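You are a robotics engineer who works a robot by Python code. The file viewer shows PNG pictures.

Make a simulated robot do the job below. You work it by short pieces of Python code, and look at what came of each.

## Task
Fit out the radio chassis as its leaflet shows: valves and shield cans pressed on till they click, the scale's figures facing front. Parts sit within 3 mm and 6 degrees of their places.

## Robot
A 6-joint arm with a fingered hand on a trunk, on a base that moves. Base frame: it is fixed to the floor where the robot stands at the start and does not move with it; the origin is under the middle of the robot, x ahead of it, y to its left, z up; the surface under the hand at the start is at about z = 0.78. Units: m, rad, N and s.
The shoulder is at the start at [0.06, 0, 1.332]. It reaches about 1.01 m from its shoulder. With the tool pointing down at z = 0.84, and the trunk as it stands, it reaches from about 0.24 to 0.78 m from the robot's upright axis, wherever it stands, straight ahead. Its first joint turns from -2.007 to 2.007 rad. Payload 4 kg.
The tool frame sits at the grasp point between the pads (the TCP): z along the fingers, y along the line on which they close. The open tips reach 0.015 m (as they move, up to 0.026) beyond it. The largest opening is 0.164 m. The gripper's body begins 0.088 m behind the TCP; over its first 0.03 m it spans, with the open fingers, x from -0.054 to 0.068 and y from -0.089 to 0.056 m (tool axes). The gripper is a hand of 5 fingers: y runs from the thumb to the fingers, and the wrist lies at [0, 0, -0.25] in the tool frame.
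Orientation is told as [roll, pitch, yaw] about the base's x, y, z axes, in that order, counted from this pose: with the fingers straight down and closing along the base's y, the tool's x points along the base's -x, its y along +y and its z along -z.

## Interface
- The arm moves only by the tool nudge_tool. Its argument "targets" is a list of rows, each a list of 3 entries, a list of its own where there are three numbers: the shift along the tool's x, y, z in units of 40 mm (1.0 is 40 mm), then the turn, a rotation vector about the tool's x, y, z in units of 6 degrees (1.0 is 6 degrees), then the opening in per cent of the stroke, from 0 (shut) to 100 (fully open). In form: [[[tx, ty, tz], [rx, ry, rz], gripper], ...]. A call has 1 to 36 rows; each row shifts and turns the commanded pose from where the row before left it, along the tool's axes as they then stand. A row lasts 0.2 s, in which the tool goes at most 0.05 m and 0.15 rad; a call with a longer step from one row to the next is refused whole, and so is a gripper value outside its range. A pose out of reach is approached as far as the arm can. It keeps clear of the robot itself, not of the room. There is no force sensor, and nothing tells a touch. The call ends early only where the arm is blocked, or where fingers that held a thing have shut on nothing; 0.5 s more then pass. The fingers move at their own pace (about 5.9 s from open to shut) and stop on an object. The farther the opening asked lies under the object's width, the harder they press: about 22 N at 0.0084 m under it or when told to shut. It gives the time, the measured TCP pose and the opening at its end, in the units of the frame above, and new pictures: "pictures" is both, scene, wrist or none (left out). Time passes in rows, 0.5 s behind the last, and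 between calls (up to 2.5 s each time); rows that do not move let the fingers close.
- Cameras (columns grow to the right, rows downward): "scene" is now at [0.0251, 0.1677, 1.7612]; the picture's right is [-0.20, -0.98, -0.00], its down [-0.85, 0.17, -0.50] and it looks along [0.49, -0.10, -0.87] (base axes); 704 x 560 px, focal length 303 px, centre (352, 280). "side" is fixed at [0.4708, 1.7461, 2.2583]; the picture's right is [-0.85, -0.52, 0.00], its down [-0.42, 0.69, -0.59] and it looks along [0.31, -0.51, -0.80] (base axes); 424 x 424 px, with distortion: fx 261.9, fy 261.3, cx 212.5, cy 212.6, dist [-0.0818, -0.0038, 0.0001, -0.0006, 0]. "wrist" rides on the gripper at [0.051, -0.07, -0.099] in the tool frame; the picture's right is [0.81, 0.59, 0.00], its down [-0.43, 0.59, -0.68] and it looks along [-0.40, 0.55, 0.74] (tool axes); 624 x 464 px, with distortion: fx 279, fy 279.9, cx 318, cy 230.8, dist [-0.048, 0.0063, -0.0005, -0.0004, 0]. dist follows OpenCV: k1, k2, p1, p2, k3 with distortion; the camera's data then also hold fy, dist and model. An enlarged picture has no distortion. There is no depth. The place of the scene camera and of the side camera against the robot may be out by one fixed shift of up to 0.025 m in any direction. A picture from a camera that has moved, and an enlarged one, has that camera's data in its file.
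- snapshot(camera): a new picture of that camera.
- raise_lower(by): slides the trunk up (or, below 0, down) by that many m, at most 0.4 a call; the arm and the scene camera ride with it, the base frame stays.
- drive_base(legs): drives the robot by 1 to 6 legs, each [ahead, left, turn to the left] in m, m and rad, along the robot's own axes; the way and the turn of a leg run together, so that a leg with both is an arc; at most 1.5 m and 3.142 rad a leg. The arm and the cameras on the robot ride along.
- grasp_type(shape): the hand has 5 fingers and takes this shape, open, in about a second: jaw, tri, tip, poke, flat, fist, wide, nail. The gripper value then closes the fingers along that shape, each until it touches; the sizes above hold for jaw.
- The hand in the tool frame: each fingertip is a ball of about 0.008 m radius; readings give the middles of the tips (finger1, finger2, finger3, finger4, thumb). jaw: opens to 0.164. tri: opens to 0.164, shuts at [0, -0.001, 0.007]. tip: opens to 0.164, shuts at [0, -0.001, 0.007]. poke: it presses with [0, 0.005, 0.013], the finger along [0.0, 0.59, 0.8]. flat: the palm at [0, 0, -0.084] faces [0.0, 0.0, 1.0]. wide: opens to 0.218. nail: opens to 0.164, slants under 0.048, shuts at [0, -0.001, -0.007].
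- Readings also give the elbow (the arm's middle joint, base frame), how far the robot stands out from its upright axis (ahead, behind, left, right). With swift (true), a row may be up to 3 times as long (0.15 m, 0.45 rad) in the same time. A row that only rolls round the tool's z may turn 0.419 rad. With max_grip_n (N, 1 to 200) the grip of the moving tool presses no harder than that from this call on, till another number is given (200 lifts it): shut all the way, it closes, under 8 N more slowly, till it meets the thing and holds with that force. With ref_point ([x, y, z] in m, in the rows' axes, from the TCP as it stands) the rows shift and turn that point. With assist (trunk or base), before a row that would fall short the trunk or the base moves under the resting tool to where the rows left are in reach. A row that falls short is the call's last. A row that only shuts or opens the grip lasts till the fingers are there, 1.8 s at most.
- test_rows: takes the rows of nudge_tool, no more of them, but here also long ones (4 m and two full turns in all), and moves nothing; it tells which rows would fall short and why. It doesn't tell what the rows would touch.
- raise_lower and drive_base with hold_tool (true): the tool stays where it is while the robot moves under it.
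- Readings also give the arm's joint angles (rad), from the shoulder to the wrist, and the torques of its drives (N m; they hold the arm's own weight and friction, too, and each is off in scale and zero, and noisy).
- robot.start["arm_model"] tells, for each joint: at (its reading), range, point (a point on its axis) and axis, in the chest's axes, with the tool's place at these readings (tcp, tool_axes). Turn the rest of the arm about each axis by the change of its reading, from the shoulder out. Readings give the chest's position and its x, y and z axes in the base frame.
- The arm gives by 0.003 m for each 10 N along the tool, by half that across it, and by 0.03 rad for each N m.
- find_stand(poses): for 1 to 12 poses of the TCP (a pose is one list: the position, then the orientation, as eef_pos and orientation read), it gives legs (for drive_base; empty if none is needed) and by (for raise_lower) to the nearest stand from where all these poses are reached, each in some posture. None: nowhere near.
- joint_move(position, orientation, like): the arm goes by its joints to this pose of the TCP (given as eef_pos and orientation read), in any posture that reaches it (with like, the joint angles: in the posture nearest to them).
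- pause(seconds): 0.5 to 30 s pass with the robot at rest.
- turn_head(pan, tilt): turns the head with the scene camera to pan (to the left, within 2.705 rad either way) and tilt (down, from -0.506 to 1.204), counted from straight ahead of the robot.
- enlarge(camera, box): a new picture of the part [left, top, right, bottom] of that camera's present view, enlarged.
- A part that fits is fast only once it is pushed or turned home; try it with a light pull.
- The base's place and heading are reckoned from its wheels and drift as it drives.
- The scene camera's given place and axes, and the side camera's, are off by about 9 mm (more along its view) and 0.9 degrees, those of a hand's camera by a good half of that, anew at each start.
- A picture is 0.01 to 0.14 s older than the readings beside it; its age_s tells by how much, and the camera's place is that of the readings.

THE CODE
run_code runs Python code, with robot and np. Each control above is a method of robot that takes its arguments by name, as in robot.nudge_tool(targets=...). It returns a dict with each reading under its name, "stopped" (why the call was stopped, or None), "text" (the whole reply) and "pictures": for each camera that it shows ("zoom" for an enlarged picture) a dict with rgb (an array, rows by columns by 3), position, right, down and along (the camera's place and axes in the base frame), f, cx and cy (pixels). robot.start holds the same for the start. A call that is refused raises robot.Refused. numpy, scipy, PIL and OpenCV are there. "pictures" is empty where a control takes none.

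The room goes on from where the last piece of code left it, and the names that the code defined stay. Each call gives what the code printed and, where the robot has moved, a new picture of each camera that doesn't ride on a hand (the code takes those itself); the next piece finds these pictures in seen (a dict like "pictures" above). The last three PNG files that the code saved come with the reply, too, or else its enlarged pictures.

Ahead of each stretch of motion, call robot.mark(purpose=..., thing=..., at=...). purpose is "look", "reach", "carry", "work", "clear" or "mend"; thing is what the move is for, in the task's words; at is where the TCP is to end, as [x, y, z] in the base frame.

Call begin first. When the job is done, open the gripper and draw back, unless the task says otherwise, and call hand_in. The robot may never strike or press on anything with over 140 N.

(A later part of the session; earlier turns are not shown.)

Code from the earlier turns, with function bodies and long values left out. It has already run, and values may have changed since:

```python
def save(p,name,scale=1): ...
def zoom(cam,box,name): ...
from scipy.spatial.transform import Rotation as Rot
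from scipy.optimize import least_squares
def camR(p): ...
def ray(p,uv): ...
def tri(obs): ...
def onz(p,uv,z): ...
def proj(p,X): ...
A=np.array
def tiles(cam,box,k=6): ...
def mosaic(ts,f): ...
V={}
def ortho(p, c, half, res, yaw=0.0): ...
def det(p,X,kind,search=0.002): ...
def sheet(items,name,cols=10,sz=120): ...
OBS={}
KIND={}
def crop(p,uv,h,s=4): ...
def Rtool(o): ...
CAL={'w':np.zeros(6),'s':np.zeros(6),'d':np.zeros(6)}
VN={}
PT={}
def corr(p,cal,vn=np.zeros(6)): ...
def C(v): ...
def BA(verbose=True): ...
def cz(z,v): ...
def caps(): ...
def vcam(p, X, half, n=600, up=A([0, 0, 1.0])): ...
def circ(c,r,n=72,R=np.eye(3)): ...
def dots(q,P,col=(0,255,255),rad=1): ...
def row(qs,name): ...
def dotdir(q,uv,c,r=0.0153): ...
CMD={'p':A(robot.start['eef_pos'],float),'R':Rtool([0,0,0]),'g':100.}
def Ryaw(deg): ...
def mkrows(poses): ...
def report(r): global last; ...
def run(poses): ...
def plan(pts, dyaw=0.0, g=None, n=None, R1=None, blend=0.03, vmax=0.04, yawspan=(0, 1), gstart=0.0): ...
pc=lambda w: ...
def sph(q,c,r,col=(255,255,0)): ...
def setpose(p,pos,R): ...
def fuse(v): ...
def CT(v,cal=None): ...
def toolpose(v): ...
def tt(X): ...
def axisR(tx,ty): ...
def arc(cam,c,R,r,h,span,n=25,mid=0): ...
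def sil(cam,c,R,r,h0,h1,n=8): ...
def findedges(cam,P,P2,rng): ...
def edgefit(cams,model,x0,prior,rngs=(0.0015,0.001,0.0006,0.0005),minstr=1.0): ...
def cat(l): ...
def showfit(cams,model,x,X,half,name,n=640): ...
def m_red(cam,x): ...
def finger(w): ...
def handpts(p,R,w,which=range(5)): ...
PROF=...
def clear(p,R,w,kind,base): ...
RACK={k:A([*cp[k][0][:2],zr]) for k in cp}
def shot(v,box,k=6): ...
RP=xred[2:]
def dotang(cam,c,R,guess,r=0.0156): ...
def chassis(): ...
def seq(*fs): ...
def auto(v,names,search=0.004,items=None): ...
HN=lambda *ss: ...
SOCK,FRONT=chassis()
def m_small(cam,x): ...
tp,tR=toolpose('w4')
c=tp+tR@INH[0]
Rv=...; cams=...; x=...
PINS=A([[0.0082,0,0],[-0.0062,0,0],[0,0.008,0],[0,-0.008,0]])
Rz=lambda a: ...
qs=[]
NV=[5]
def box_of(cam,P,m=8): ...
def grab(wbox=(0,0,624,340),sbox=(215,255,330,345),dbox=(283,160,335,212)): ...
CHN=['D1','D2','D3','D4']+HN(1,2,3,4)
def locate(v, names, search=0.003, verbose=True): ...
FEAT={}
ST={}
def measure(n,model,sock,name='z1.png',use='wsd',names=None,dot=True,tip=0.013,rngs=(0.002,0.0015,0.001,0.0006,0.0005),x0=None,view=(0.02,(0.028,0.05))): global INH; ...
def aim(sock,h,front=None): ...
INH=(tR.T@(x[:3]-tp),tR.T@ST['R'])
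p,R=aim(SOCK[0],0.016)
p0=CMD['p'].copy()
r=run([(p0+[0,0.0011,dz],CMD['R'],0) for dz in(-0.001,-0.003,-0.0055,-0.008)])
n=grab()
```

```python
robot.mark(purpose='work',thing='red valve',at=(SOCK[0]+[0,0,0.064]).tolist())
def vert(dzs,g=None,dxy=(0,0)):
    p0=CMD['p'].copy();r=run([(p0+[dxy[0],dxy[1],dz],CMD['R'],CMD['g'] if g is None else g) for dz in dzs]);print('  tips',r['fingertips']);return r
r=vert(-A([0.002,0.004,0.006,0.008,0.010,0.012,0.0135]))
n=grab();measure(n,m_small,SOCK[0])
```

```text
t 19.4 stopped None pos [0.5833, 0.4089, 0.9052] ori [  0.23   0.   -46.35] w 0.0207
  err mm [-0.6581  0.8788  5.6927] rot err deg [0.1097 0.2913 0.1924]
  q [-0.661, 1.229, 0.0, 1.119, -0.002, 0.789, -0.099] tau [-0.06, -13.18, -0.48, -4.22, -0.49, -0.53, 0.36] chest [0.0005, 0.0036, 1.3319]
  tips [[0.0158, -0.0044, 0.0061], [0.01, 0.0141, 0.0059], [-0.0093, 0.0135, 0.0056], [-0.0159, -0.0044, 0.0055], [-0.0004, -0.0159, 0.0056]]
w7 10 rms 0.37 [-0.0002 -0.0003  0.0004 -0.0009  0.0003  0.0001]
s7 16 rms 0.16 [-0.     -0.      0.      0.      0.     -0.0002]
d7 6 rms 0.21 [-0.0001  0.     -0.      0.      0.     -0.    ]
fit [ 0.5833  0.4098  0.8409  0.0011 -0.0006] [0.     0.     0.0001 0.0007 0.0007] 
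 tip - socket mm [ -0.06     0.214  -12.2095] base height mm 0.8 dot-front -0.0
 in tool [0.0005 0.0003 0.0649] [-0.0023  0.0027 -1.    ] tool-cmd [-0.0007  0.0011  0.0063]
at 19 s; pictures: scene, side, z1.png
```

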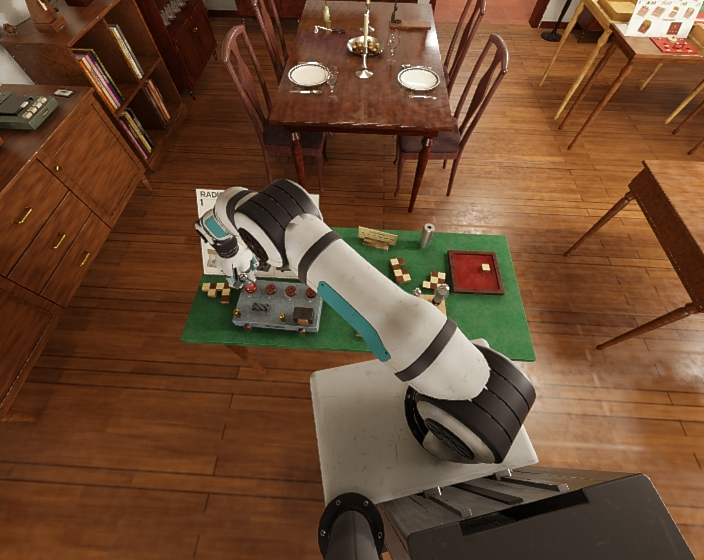

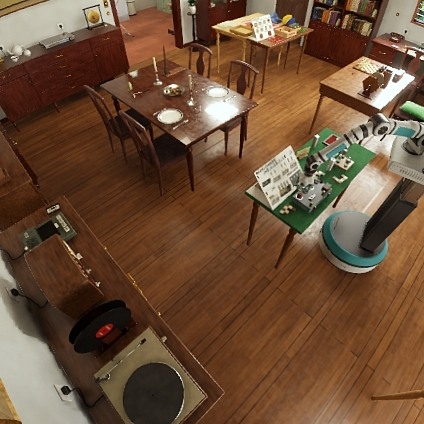

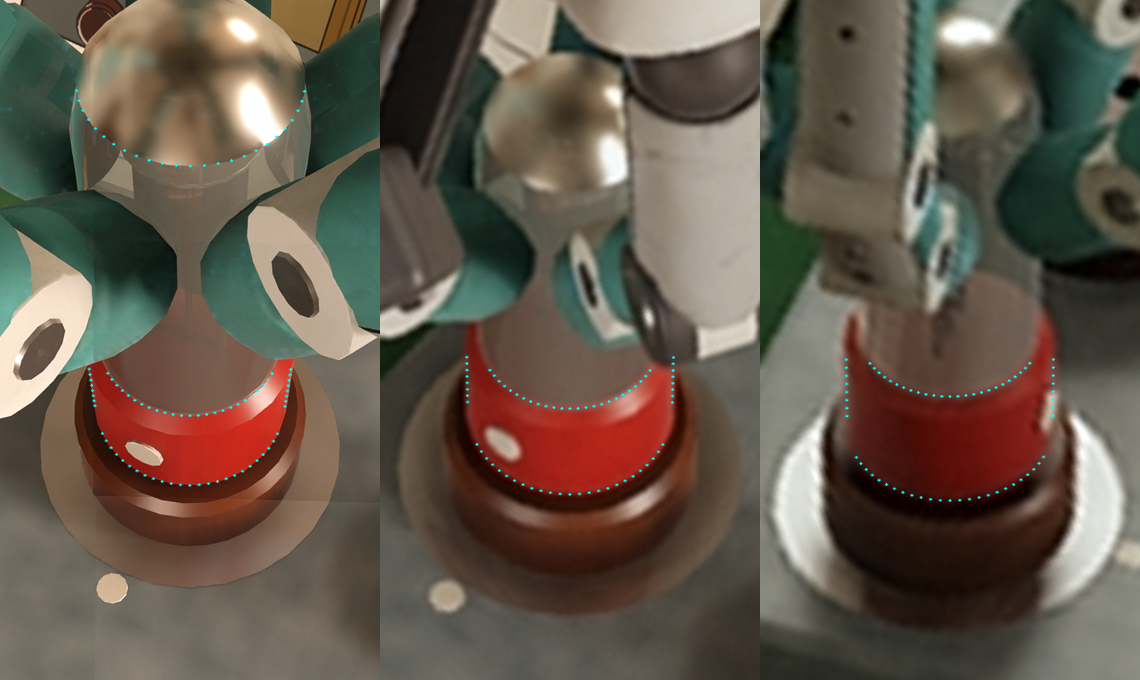

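```python
r=vert(-A([0.002,0.004,0.006]))
n=grab();measure(n,m_small,SOCK[0])
```

```text
t 20.2 stopped None pos [0.5834, 0.4091, 0.9049] ori [  0.23  -0.11 -46.35] w 0.0208
  err mm [-0.5581  1.0788 11.3927] rot err deg [0.0267 0.2124 0.1922]
  q [-0.663, 1.237, 0.0, 1.108, -0.002, 0.792, -0.098] tau [0.87, -9.73, -0.64, -3.7, -0.52, -1.24, 0.31] chest [-0.0005, 0.0019, 1.3313]
  tips [[0.0159, -0.0049, 0.0049], [0.0108, 0.0137, 0.005], [-0.0093, 0.0135, 0.0056], [-0.0163, -0.0055, 0.0046], [-0.0004, -0.0159, 0.0056]]
w8 10 rms 0.40 [-0.0002 -0.0003  0.0003 -0.0005  0.0003 -0.0001]
s8 16 rms 0.16 [-0.0001 -0.0001  0.0001  0.0001  0.0001 -0.0003]
d8 6 rms 0.23 [-0.0001  0.     -0.      0.      0.     -0.    ]
fit [0.5834 0.4098 0.8408 0.001  0.0004] [0.     0.     0.0001 0.0007 0.0007] 
 tip - socket mm [ -0.0365   0.1837 -12.2503] base height mm 0.7 dot-front -0.1
 in tool [0.0005 0.0001 0.0645] [-0.0026  0.004  -1.    ] tool-cmd [-0.0006  0.0013  0.0119]
at 20 s; pictures: scene, side, z1.png
```

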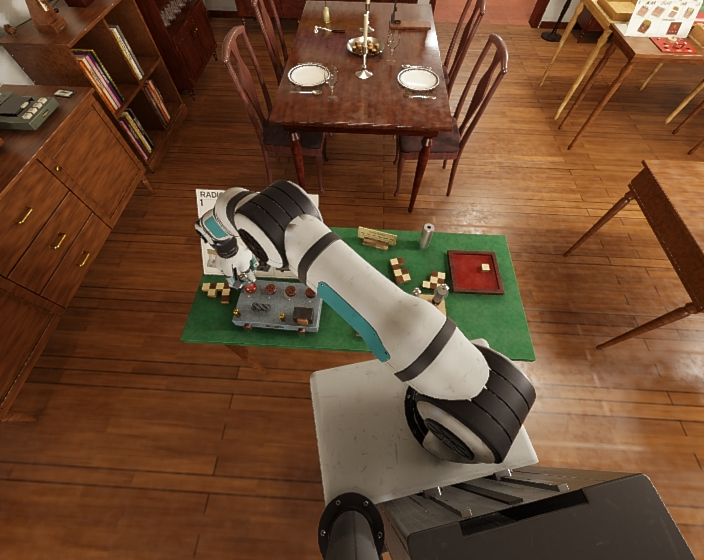

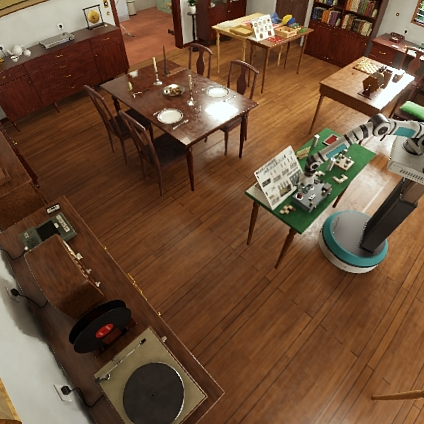

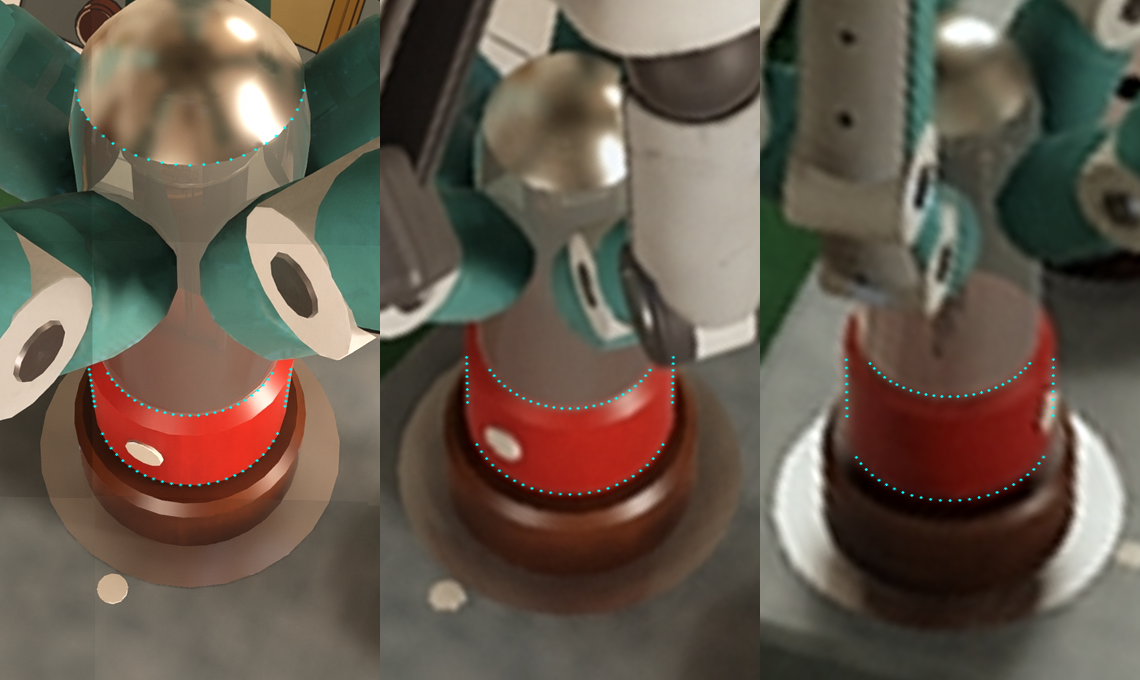

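```python
r=vert(A([0.005,0.010,0.013,0.0148]))
n=grab();measure(n,m_small,SOCK[0])
```

```text
t 21.4 stopped None pos [0.5816, 0.4094, 0.9067] ori [  0.11   0.   -46.35] w 0.0205
  err mm [-2.3581  1.3788 -1.6073] rot err deg [0.0308 0.3744 0.1921]
  q [-0.661, 1.216, 0.0, 1.136, -0.002, 0.784, -0.101] tau [2.01, -21.08, -0.56, -9.15, -0.86, 0.37, 0.26] chest [0.0036, 0.0051, 1.3307]
  tips [[0.0163, -0.0058, 0.0059], [0.0099, 0.0155, 0.0064], [-0.0093, 0.0135, 0.0056], [-0.016, -0.0054, 0.0067], [-0.0004, -0.0159, 0.0056]]
w9 10 rms 0.40 [ 0.0009 -0.0004  0.0002 -0.0008 -0.0009  0.0018]
s9 16 rms 0.16 [-0.0001 -0.0001  0.0002  0.0001  0.     -0.0003]
d9 6 rms 0.25 [-0.0001  0.     -0.      0.      0.     -0.    ]
fit [ 0.5833  0.4098  0.8408 -0.0011 -0.0012] [0.     0.     0.0001 0.0007 0.0007] 
 tip - socket mm [ -0.0212   0.2139 -12.2402] base height mm 0.8 dot-front -0.1
 in tool [0.0005 0.0007 0.0655] [-0.0026 -0.0003 -1.    ] tool-cmd [-0.001  0.001 -0.002]
at 21 s; pictures: scene, side, z1.png
```

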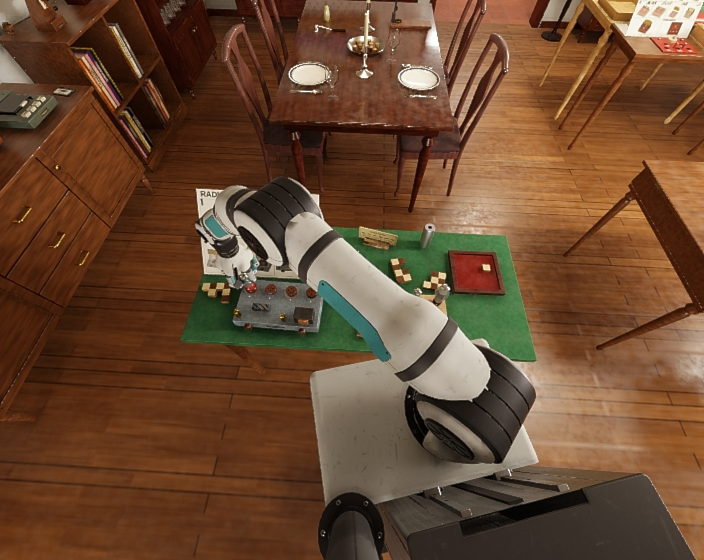

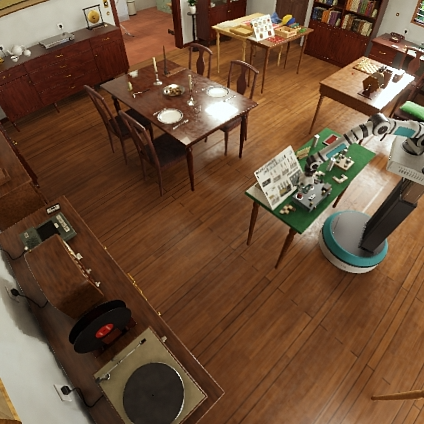

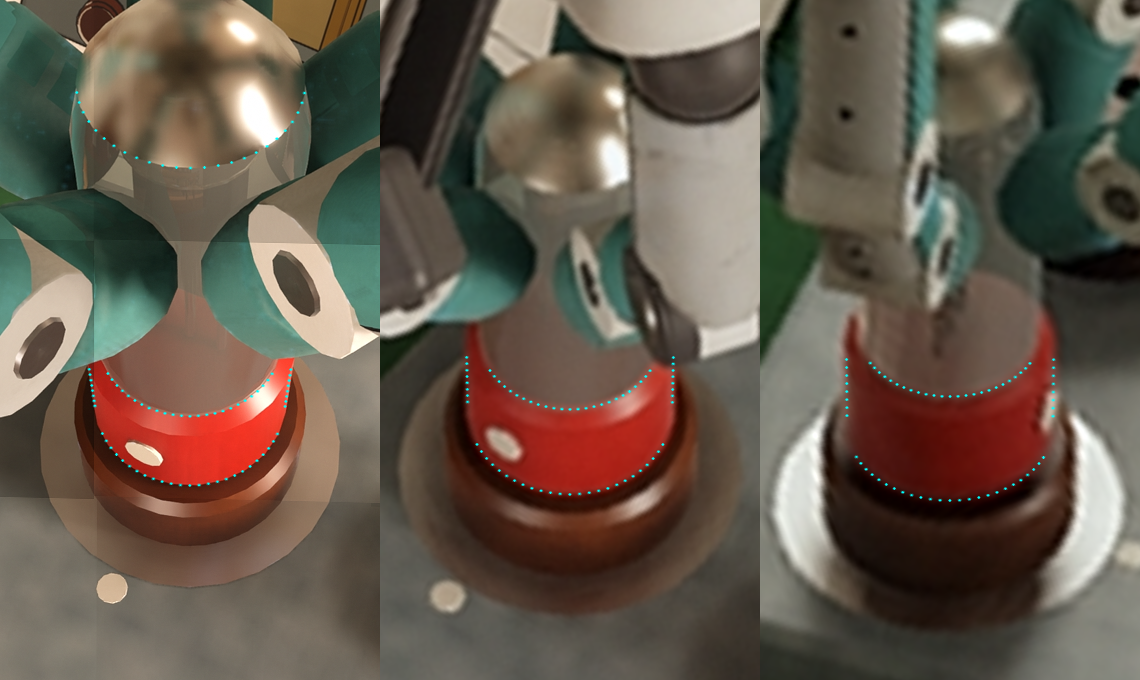

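```python
zr=PT['RNL'][2];cp=caps()
def m_gen(cam,x):
    c=A([x[0],x[1],zr]);R=np.eye(3)
    return cat([arc(cam,c,R,RP[0],RP[1],65),sil(cam,c,R,RP[0],0.004,0.016),arc(cam,c,R,x[2],x[3],60),arc(cam,c,R,x[4],x[5],85,40),arc(cam,c,R,x[6],x[7],70)])
FIT={}
for i,(k,ini) in enumerate({'green':[0.0135,0.022,0.0121,0.075,0.009,0.066],'black':[0.0135,0.022,0.0135,0.110,0.0143,0.083],'yellow':[0.013,0.022,0.0145,0.094,0.013,0.074]}.items()):
    cams=[C(v) for v in('w0','s0','d0')+(('w1',) if k=='yellow' else())]
    x,s_,E=edgefit(cams,m_gen,[*cp[k][0][:2],*ini],A([0.003]*2+[0.0007,0.002]*3));FIT[k]=x;RACK[k]=A([*x[:2],zr])
    print(k,x*1000);showfit(cams,m_gen,x,[x[0],x[1],zr+0.055],(0.025,0.06),f'z{i+1}.png')
print(dotang(C('s0'),RACK['black'],np.eye(3),147)[:2],dotang(C('d0'),RACK['yellow'],np.eye(3),58)[:2],dotang(C('d0'),RACK['green'],np.eye(3),25)[:2])
tgt=RACK['green']+[0,0,0.066]
for y in range(-215,-180,5): print(y,[round(1000*min(clear(tgt+[0,0,dz],Ryaw(y),0.040,k,b) for dz in np.arange(0,0.08,0.005)),1) for k,b in(('black',RACK['black']),('yellow',RACK['yellow']),('can',PT['C1']-[0,0,0.107]))])
```

```text
green [ 440.4879 -133.0397   13.2869   21.8983   12.182    75.3082    7.9094   66.2071]
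black [ 421.273  -210.6722   14.146    22.5248   13.3344  109.5982   14.4009   82.3759]
yellow [ 372.411  -116.2287   13.9863   22.2404   14.1516   94.3251   13.0062   74.783 ]
(np.float64(147.24064689223434), np.float64(0.01065937248472197)) (np.float64(54.8648393194707), np.float64(0.011063298676748538)) (np.float64(10.76339212469237), np.float64(0.01013016406890889))
-215 [np.float64(1.6), np.float64(8.8), np.float64(23.6)]
-210 [np.float64(5.4), np.float64(9.8), np.float64(22.3)]
-205 [np.float64(9.7), np.float64(5.8), np.float64(21.7)]
-200 [np.float64(14.0), np.float64(2.0), np.float64(21.9)]
-195 [np.float64(17.8), np.float64(-1.5), np.float64(22.8)]
-190 [np.float64(15.6), np.float64(-4.5), np.float64(24.3)]
-185 [np.float64(11.7), np.float64(-6.7), np.float64(26.6)]
at 21 s; pictures: z1.png, z2.png, z3.png
```

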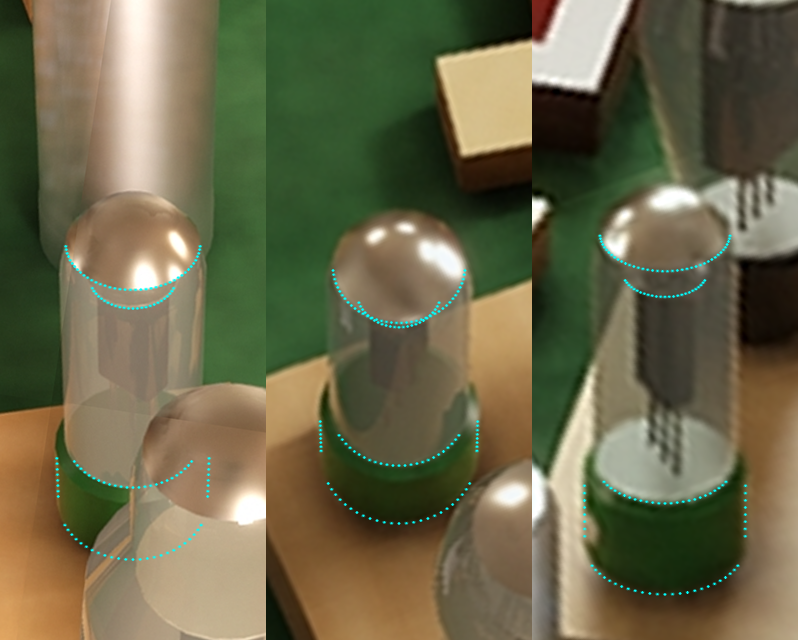

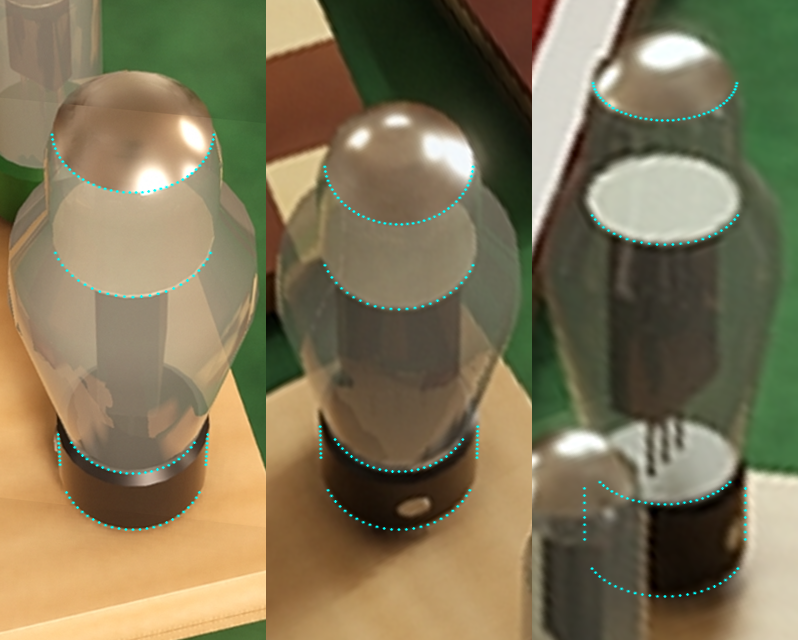

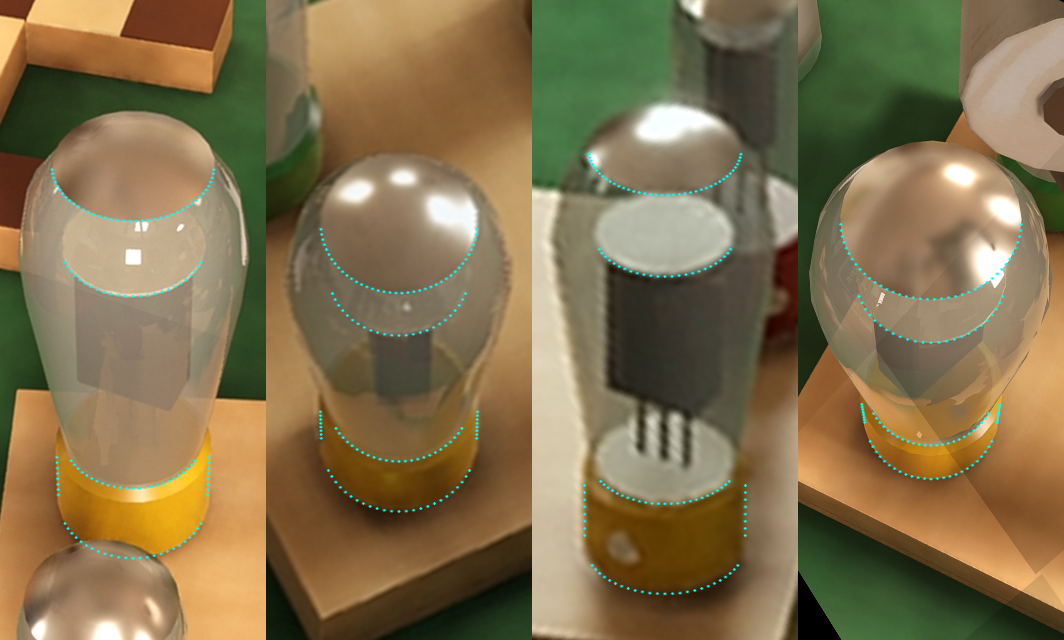

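```python
def yawof(R): return np.degrees(np.arctan2(-R[1,0],-R[0,0]))
def release(w,dz=-0.0025,n=4):
    return [(CMD['p']+[0,0,dz],CMD['R'],pc(w))]*n
def go(ps):
    t=robot.test_rows(targets=mkrows(ps))['text']
    if not t.startswith('every'): raise RuntimeError(t)
    print(len(ps),'rows');return run(ps)
OFFR=A([-0.0016,0.0,-0.0008])
robot.mark(purpose='clear',thing='red valve',at=(SOCK[0]+[0,0,0.066]).tolist())
r=run(release(0.040,n=3))
robot.mark(purpose='reach',thing='green valve',at=tgt.tolist())
p0=CMD['p'].copy();hv=A([*tgt[:2],0.945])-OFFR
r=go(plan([[p0[0],p0[1],0.995],[hv[0],hv[1],0.985],hv],-207.5-yawof(CMD['R']),R1=Ryaw(-207.5),n=24,yawspan=(0.12,0.95)))
n=grab((200,0,440,330),None,None)
def rackfit(n,model,k,h=0.06,name='z1.png'):
    v=f'w{n}';x,s_,E=edgefit([C(v)],model,[*RACK[k],0,0],A([0.002,0.002,0.0007]+[0.003]*2),rngs=(0.002,0.0015,0.001,0.0005,0.0004))
    tp,tR=toolpose(v);print(x,s_,'vs stored',(x[:3]-RACK[k])*1000,'\n in tool',tR.T@(x[:3]+axisR(*x[3:])[:,2]*h-tp),'tool-cmd',tp-CMD['p'])
    showfit([C(v)],model,x,x[:3]+[0,0,0.05],(0.05,0.06),name,700);return x,tp,tR
x,tp,tR=rackfit(n,m_small,'green');print(dotang(C(f'w{n}'),x[:3],axisR(*x[3:]),20)[:2])
```

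```text
t 22.5 stopped None pos [0.5838, 0.4066, 0.9067] ori [  0.11  -0.17 -46.35] w 0.0385
  err mm [-0.1581 -1.4212  0.8927] rot err deg [-0.0938  0.2559  0.1917]
  q [-0.66, 1.222, 0.0, 1.129, -0.002, 0.787, -0.099] tau [0.0, -19.11, -0.65, -8.24, -0.11, -0.04, 0.31] chest [0.0029, 0.003, 1.3311]
24 rows
t 28.3 stopped None pos [0.4398, -0.1329, 0.9471] ori [ -0.17  -0.06 152.52] w 0.0407
  err mm [-2.2879  0.1397  1.3   ] rot err deg [ 0.1789 -0.0285  0.0213]
  q [0.34, 0.698, 0.0, 2.173, 0.009, 0.271, 1.702] tau [-0.5, -12.26, -0.38, -3.61, -0.02, -0.11, 0.31] chest [0.0014, 0.001, 1.3307]
[ 0.4399 -0.1336  0.8033 -0.0002 -0.0019] [0.0001 0.0001 0.0004 0.0009 0.0008] vs stored [-0.5835 -0.5306  0.9675] 
 in tool [0.0004 0.0009 0.0837] tool-cmd [-0.0021  0.0001  0.0012]
(np.float64(25.131844923819585), np.float64(0.010163727560718006))
at 28 s; pictures: scene, side, z1.png
```

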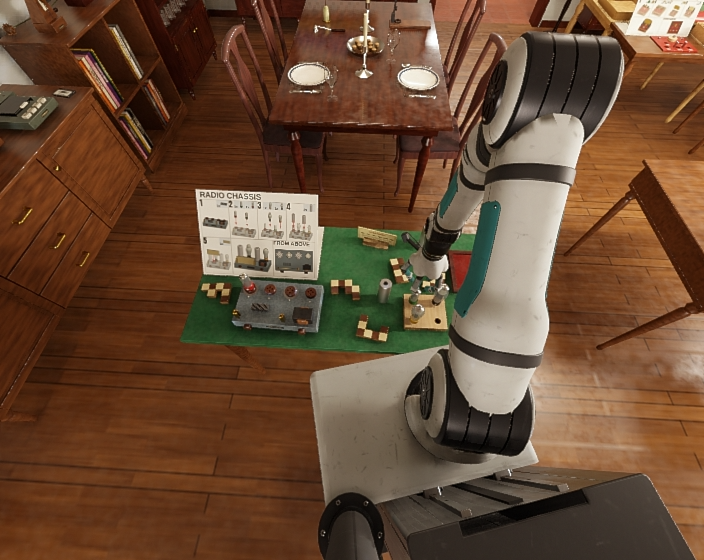

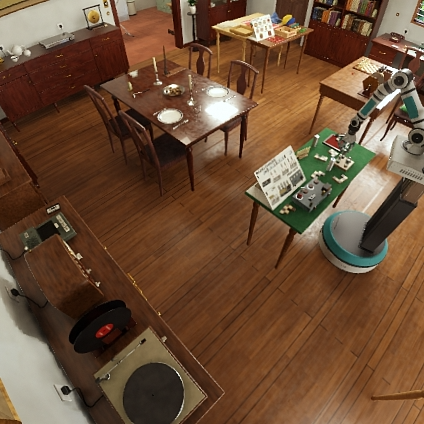

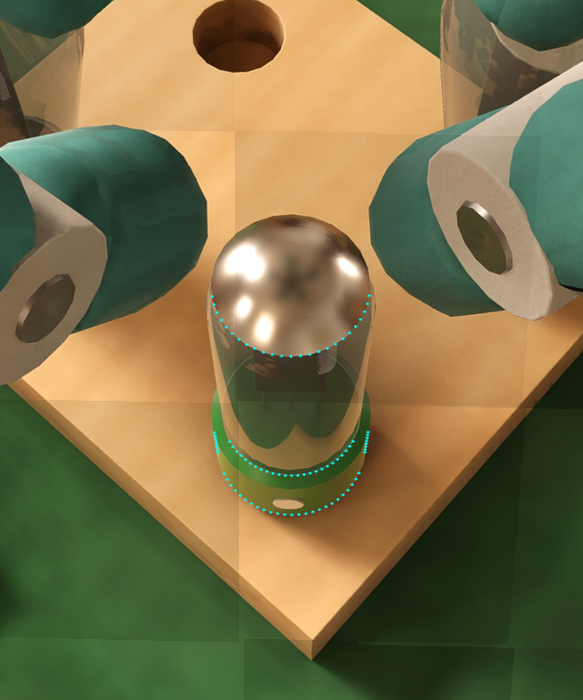

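```python
p=CMD['p']+[0,0,-0.0778]
r=run(seq(lambda:plan([p],g=pc(0.037),n=6),lambda:[(p,CMD['R'],pc(0.037))],lambda:[(p,CMD['R'],0)]*2));print(r['fingertips'])
n=grab((250,100,400,330),None,None)
x,tp,tR=rackfit(n,m_small,'green');da=dotang(C(f'w{n}'),x[:3],axisR(*x[3:]),25)[0];print(da)
INH=(tR.T@(x[:3]-tp),tR.T@axisR(*x[3:])@Rz(da));print(INH)
```

```text
t 31.4 stopped None pos [0.4399, -0.1334, 0.8685] ori [ -0.17  -0.06 152.52] w 0.0212
  err mm [-2.1879 -0.3603  0.5   ] rot err deg [ 0.1789 -0.0285  0.0213]
  q [0.34, 0.922, 0.0, 2.077, 0.017, 0.143, 1.693] tau [-0.18, -13.55, -0.68, -2.45, 0.02, -0.04, 0.3] chest [0.0017, 0.0009, 1.3307]
[[0.0167, -0.0066, 0.0059], [0.0104, 0.0155, 0.006], [-0.0109, 0.0124, 0.0055], [-0.0159, -0.0048, 0.0062], [-0.0004, -0.0171, 0.0047]]
[ 0.4407 -0.1327  0.8038  0.0046 -0.0095] [0.0001 0.0001 0.0003 0.0014 0.001 ] vs stored [0.1808 0.2945 1.5133] 
 in tool [ 0.0016 -0.0002  0.0042] tool-cmd [-0.0026  0.0003  0.    ]
24.834247104247105
(array([ 0.0012, -0.0005,  0.0642]), array([[ 0.6112, -0.7914,  0.0059],
       [-0.7915, -0.6112,  0.0045],
       [ 0.0001, -0.0074, -1.    ]]))
at 31 s; pictures: scene, side, z1.png
```

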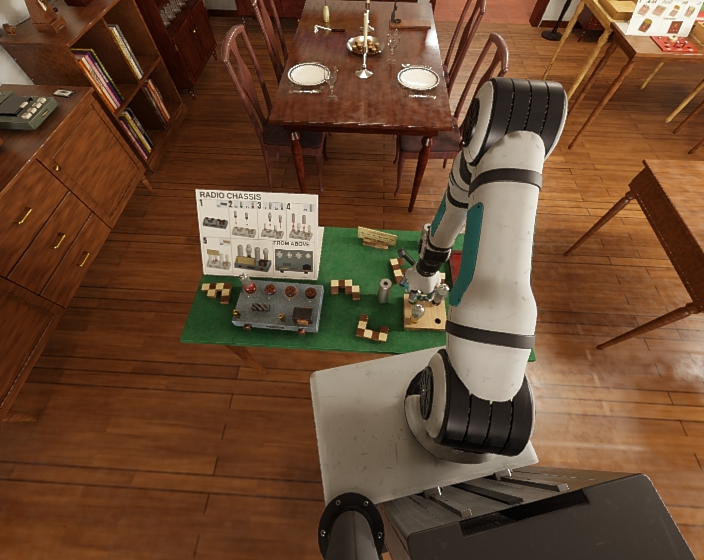

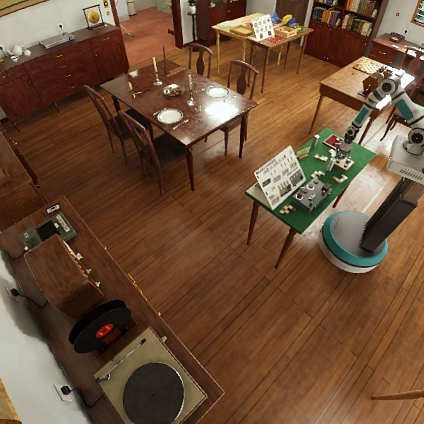

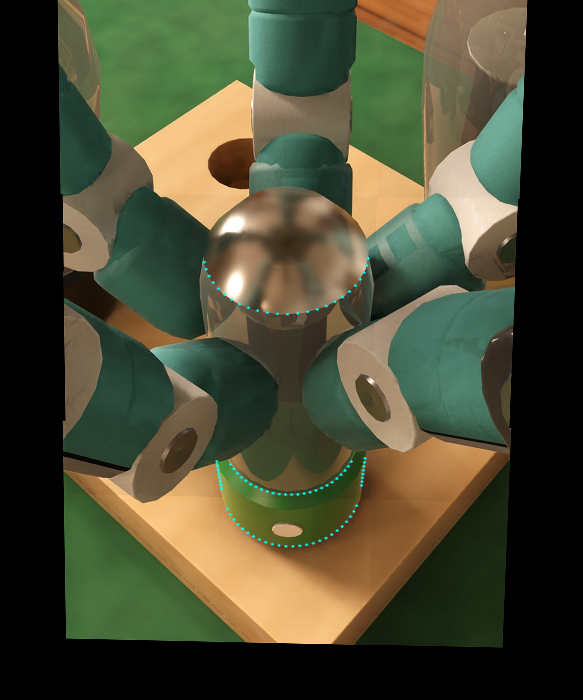

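```python
OFFC=A([-0.0006,0.0008,0.0004])
def carry(sock,h,ztop,zend,dyaw,n=22,front=None,yawspan=(0.2,0.9),lift=(0.003,0.009,0.017),off=None):
    Rt=Rz(FRONT if front is None else front)@INH[1].T;pe=sock+[0,0,h]-Rt@INH[0]-(OFFC if off is None else off);p0=CMD['p'].copy()
    return go(seq(lambda:[(p0+[0,0,dz],CMD['R'],CMD['g']) for dz in lift],
      lambda:plan([[p0[0],p0[1],ztop],[pe[0],pe[1],zend],pe+[0,0,0.006]],dyaw,R1=Rt,n=n,yawspan=yawspan),
      lambda:[(pe+[0,0,dz],Rt,CMD['g']) for dz in(0.002,0)]))
robot.mark(purpose='carry',thing='green valve',at=(SOCK[2]+[0,0,0.066]).tolist())
r=carry(SOCK[2],0.024,1.015,1.0,FRONT-da);print(r['fingertips'])
n=grab();measure(n,m_small,SOCK[2])
```

```text
29 rows
t 37.5 stopped None pos [0.5446, 0.273, 0.9265] ori [  0.06   0.46 -68.93] w 0.0212
  err mm [-0.8277 -0.1252 -1.3364] rot err deg [ 0.0429  0.2289 -0.2719]
  q [-0.51, 0.951, 0.0, 1.644, 0.014, 0.543, 0.129] tau [-0.65, -15.71, -0.59, -6.45, 0.12, -0.06, 0.35] chest [0.0026, 0.0026, 1.3315]
[[0.0178, -0.0061, 0.0065], [0.011, 0.0155, 0.0052], [-0.0109, 0.0124, 0.0055], [-0.0159, -0.0048, 0.0062], [-0.0004, -0.0171, 0.0047]]
w12 13 rms 1.26 [ 0.0003 -0.0001  0.0005 -0.0006 -0.0002  0.0001]
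s12 12 rms 0.36 [ 0.0001  0.     -0.0001  0.0003  0.     -0.0008]
d12 13 rms 0.23 [-0.0001  0.     -0.      0.      0.     -0.    ]
fit [0.5439 0.2752 0.8631 0.0042 0.0037] [0.     0.     0.0001 0.0007 0.0007] 
 tip - socket mm [-0.1683 -0.1597  9.9782] base height mm 23.0 dot-front 1.3
 in tool [ 0.0011 -0.0003  0.0645] [ 0.009   0.0058 -0.9999] tool-cmd [-0.0006  0.0008 -0.0003]
at 38 s; pictures: scene, side, z1.png
```

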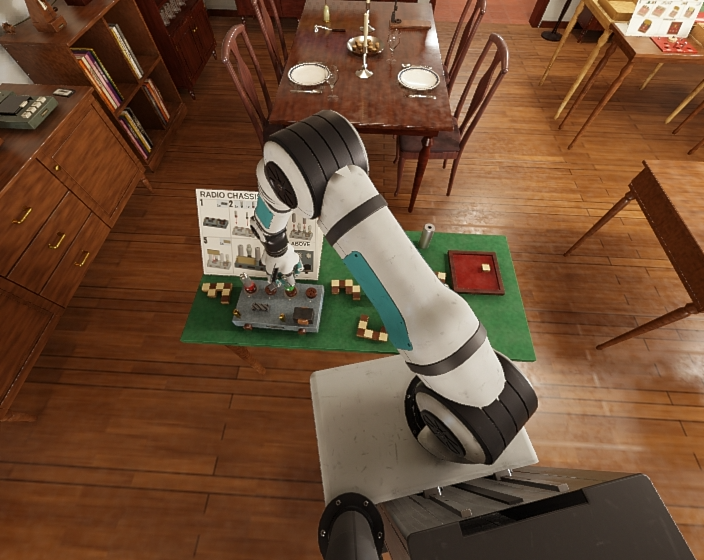

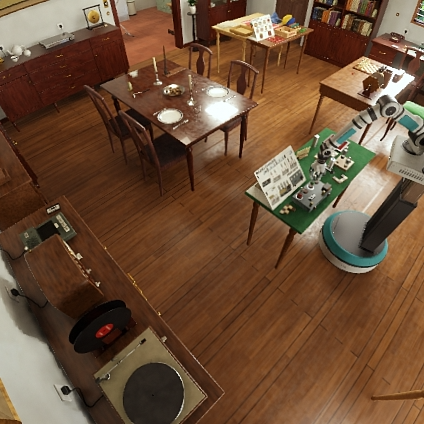

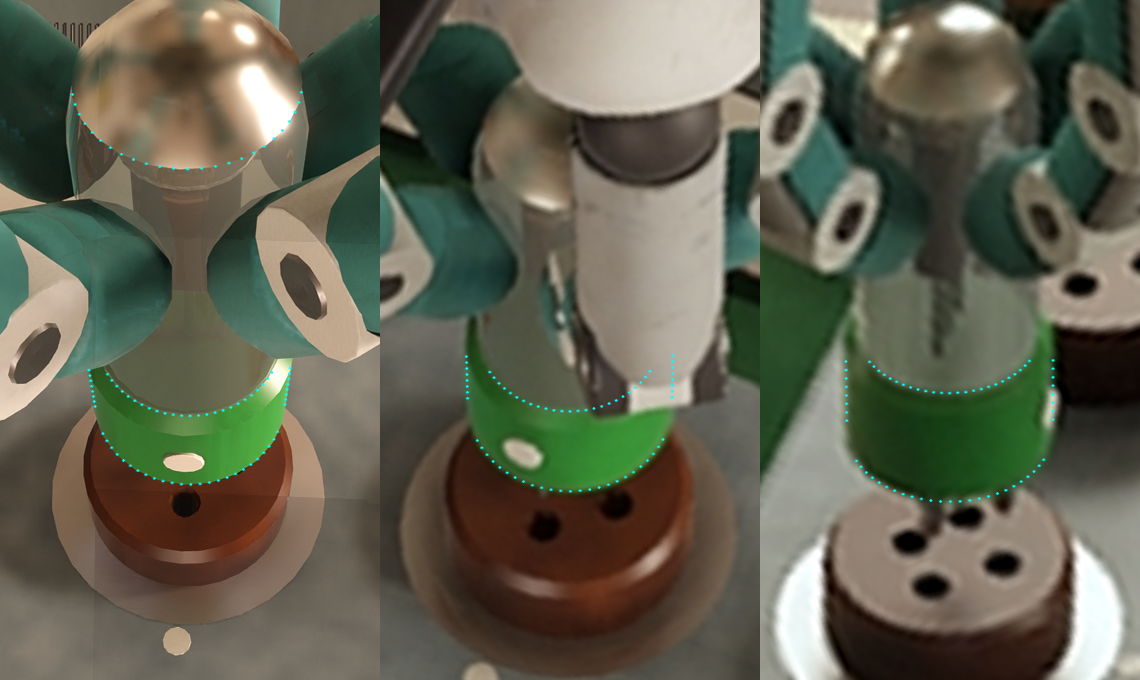

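```python
def lower(sock,hs,front=None):
    return run([(*aim(sock,h,front),CMD['g']) for h in hs])
r=lower(SOCK[2],[0.020,0.016,0.013,0.0105,0.008])
n=grab();measure(n,m_small,SOCK[2])
```

```text
t 39.0 stopped None pos [0.5441, 0.275, 0.915] ori [  0.63   0.46 -69.9 ] w 0.0214
  err mm [-1.1322  2.0138  2.1441] rot err deg [ 0.0378 -0.0629  0.035 ]
  q [-0.511, 0.981, 0.0, 1.637, 0.016, 0.51, 0.147] tau [-0.38, -16.7, -0.47, -6.64, 0.0, -0.09, 0.35] chest [0.0025, 0.0025, 1.3316]
w13 10 rms 1.46 [ 0.0001 -0.0007 -0.0008  0.001   0.0007 -0.0011]
s13 9 rms 0.23 [-0.     -0.      0.      0.0001  0.0001 -0.0004]
d13 7 rms 0.29 [-0.0001  0.     -0.      0.      0.     -0.    ]
fit [ 0.544   0.276   0.8486 -0.      0.0044] [0.     0.     0.0001 0.0007 0.0007] 
 tip - socket mm [-0.0327  0.5763 -4.4589] base height mm 8.5 dot-front 0.3
 in tool [ 0.0009 -0.0007  0.0644] [ 0.0126  0.0117 -0.9999] tool-cmd [-0.0007  0.0016  0.0002]
at 39 s; pictures: scene, side, z1.png
```

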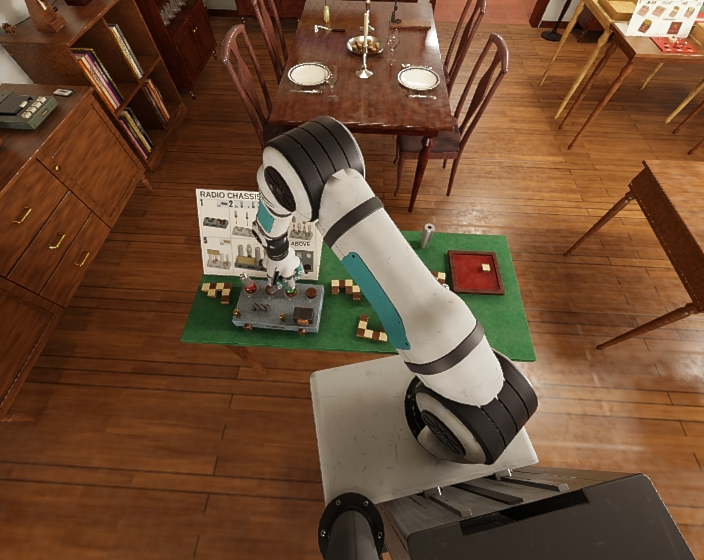

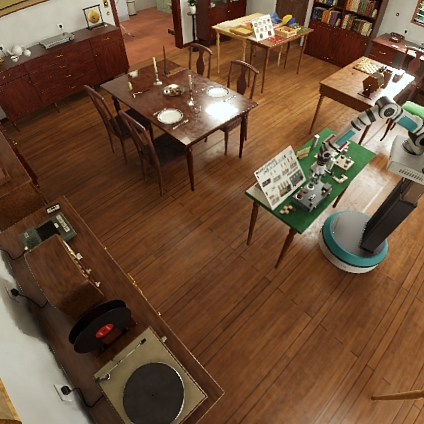

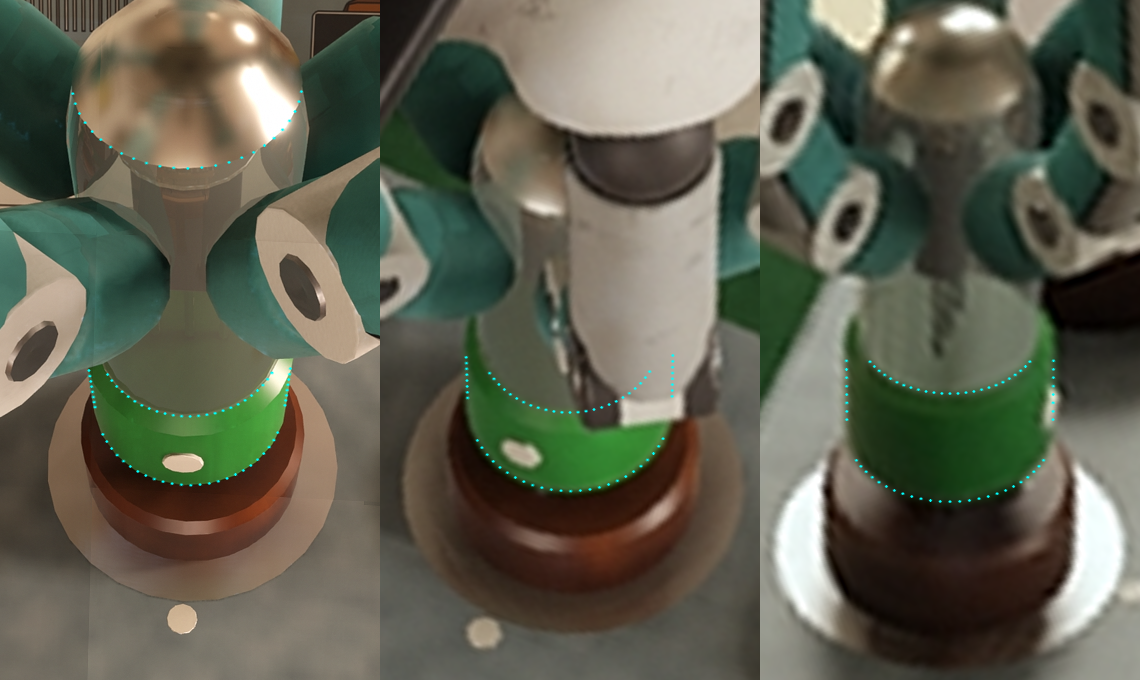

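```python
robot.mark(purpose='work',thing='green valve',at=(SOCK[2]+[0,0,0.065]).tolist())
r=vert(-A([0.002,0.0045,0.007,0.0095,0.012,0.0145,0.0165]),dxy=(0,-0.0006))
n=grab();measure(n,m_small,SOCK[2])
if ST['c'][2]-SOCK[2][2]<0.0013:
    d=(ST['tp']-CMD['p'])[2]+0.003
    r=vert(d*A([0.35,0.7,0.9,1]))
    n=grab();measure(n,m_small,SOCK[2],'z2.png')
```

```text
t 40.6 stopped None pos [0.544, 0.2733, 0.905] ori [  0.8    0.57 -69.9 ] w 0.022
  err mm [-1.2322  0.9138  8.6441] rot err deg [ 0.2044 -0.185   0.0334]
  q [-0.508, 1.005, 0.0, 1.621, 0.019, 0.501, 0.141] tau [0.25, -9.33, -0.86, -2.08, -0.03, -0.49, 0.22] chest [0.0006, 0.0021, 1.3313]
  tips [[0.0166, -0.0059, 0.0058], [0.0111, 0.0143, 0.0056], [-0.0109, 0.0124, 0.0055], [-0.0159, -0.0048, 0.0062], [-0.0004, -0.0171, 0.0047]]
w14 8 rms 3.35 [ 0.0001 -0.0004  0.0002 -0.0003  0.0005  0.0002]
s14 9 rms 0.24 [-0.0001 -0.0001  0.0001  0.0001  0.0001 -0.0004]
d14 7 rms 0.23 [-0.0001  0.     -0.      0.      0.     -0.    ]
fit [ 0.544   0.2756  0.8406 -0.0002 -0.0006] [0.     0.     0.0001 0.0007 0.0007] 
 tip - socket mm [ -0.0455   0.2387 -12.4437] base height mm 0.6 dot-front 0.4
 in tool [ 0.0011 -0.0009  0.0637] [ 0.0094  0.0129 -0.9999] tool-cmd [-0.0006  0.0016  0.008 ]
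t 41.6 stopped None pos [0.5437, 0.2727, 0.9052] ori [  0.52   0.46 -69.96] w 0.0219
  err mm [-1.5322  0.3138 -2.1556] rot err deg [-0.0016  0.0448 -0.0214]
  q [-0.51, 0.998, 0.0, 1.628, 0.017, 0.503, 0.143] tau [0.96, -18.47, -0.84, -8.05, -0.27, -0.16, 0.25] chest [0.0011, 0.0035, 1.3312]
  tips [[0.0166, -0.0059, 0.0058], [0.0102, 0.0141, 0.0058], [-0.0109, 0.0124, 0.0055], [-0.0159, -0.0048, 0.0062], [-0.0004, -0.0171, 0.0047]]
w15 7 rms 3.42 [ 0.0007  0.0004  0.0002  0.0019 -0.0004 -0.0003]
s15 9 rms 0.24 [-0.     -0.      0.      0.0001 -0.     -0.0005]
d15 7 rms 0.23 [-0.0001  0.     -0.      0.      0.     -0.    ]
fit [ 0.5439  0.2756  0.8409 -0.0024 -0.0017] [0.     0.     0.0001 0.0007 0.0007] 
 tip - socket mm [ -0.1157   0.2722 -12.2018] base height mm 0.8 dot-front 0.5
 in tool [ 0.0012 -0.0008  0.0641] [ 0.0089  0.0073 -0.9999] tool-cmd [-0.0006  0.0016 -0.0023]
at 42 s; pictures: scene, side, z1.png, z2.png
```

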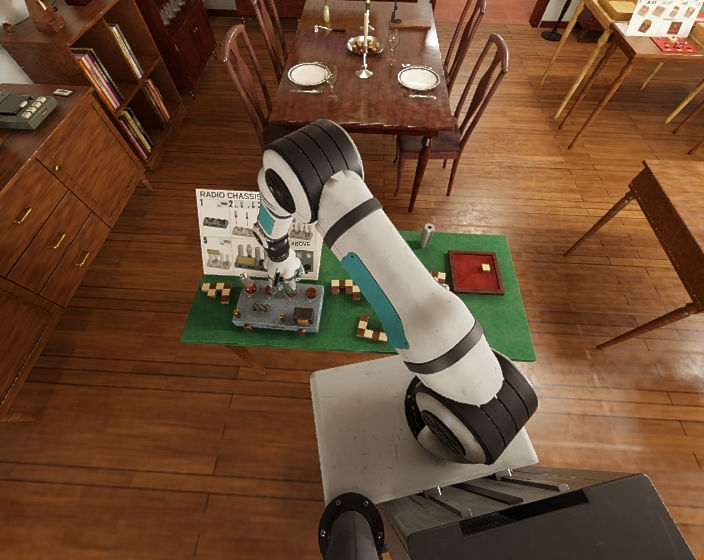

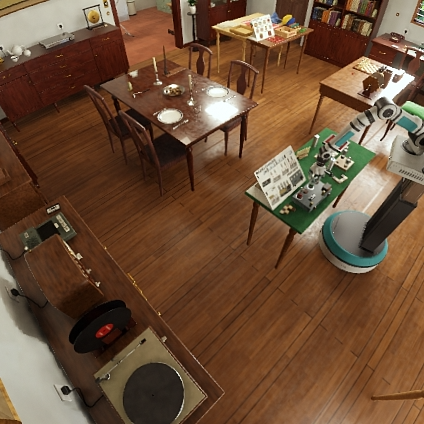

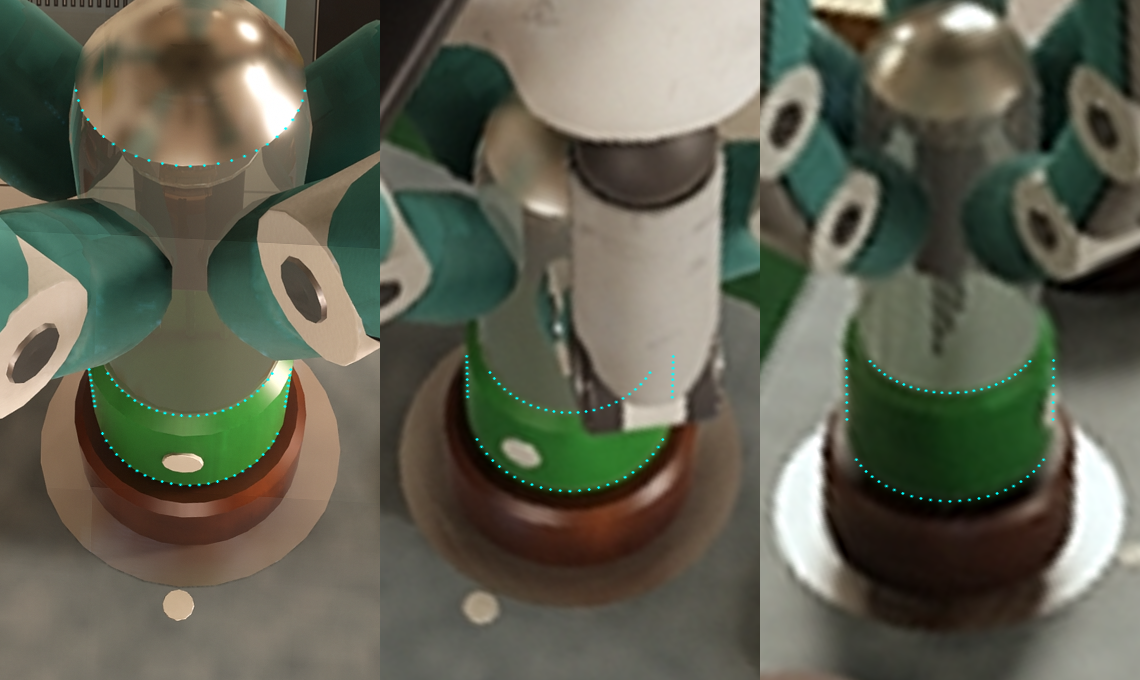

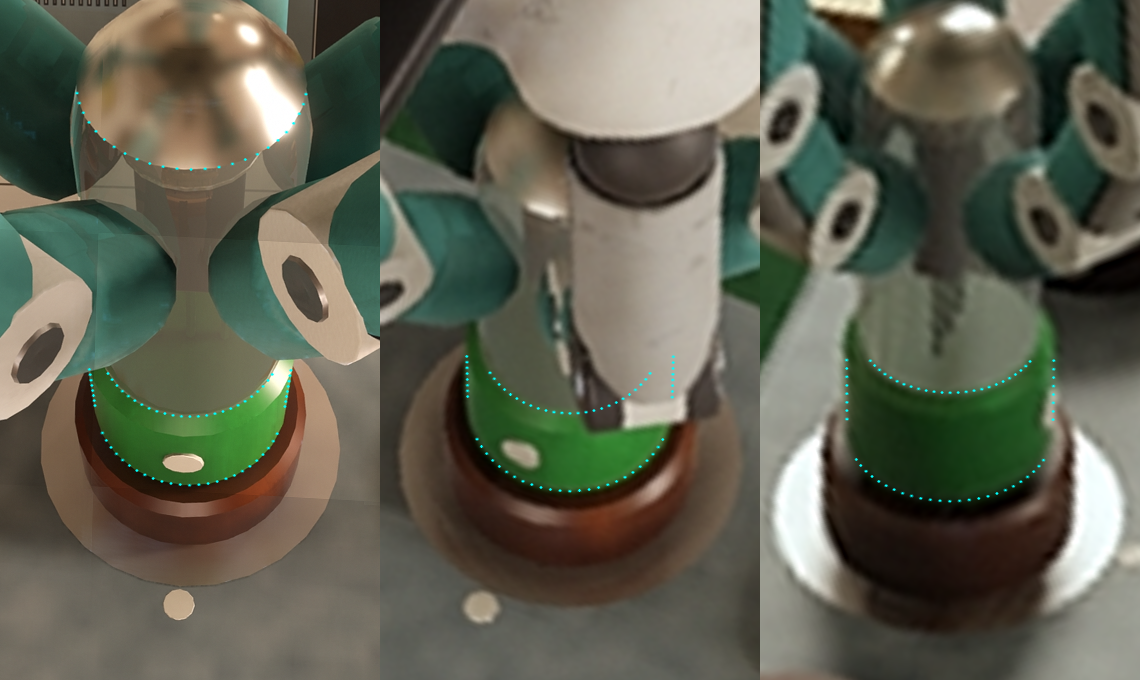

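```python
qs=[]
for k in('black','yellow'):
    for v in('d0','w0'):
        q=vcam(C(v),RACK[k]+[0,0,0.062],(0.027,0.062),700)
        for h,rr in PROF[k]:
            if rr>0: dots(q,circ(RACK[k]+[0,0,h/1000],rr/1000,60))
        qs.append(q)
row(qs,'z1.png')
for hh in(0.072,0.076,0.080):
  for w in(0.040,0.052,0.056):
    print(hh,w,[round(1000*min(clear(SOCK[1]+[0,0,hh+dz],Ryaw(-70.3),w,'red',SOCK[i]) for dz in np.arange(-0.002,0.05,0.004)),1) for i in(0,2)])
for y in(-70,-80,-88): print(y,round(1000*clear(SOCK[3]+[0,0,0.079],Ryaw(y),0.054,'green',SOCK[2]),1))
```

```text
0.072 0.04 [np.float64(8.3), np.float64(8.3)]
0.072 0.052 [np.float64(4.9), np.float64(4.9)]
0.072 0.056 [np.float64(3.9), np.float64(3.9)]
0.076 0.04 [np.float64(9.6), np.float64(9.6)]
0.076 0.052 [np.float64(6.3), np.float64(6.3)]
0.076 0.056 [np.float64(5.4), np.float64(5.5)]
0.08 0.04 [np.float64(11.3), np.float64(11.3)]
0.08 0.052 [np.float64(8.4), np.float64(8.4)]
0.08 0.056 [np.float64(7.7), np.float64(7.7)]
-70 8.6
-80 14.8
-88 20.8
at 42 s; pictures: z1.png
```

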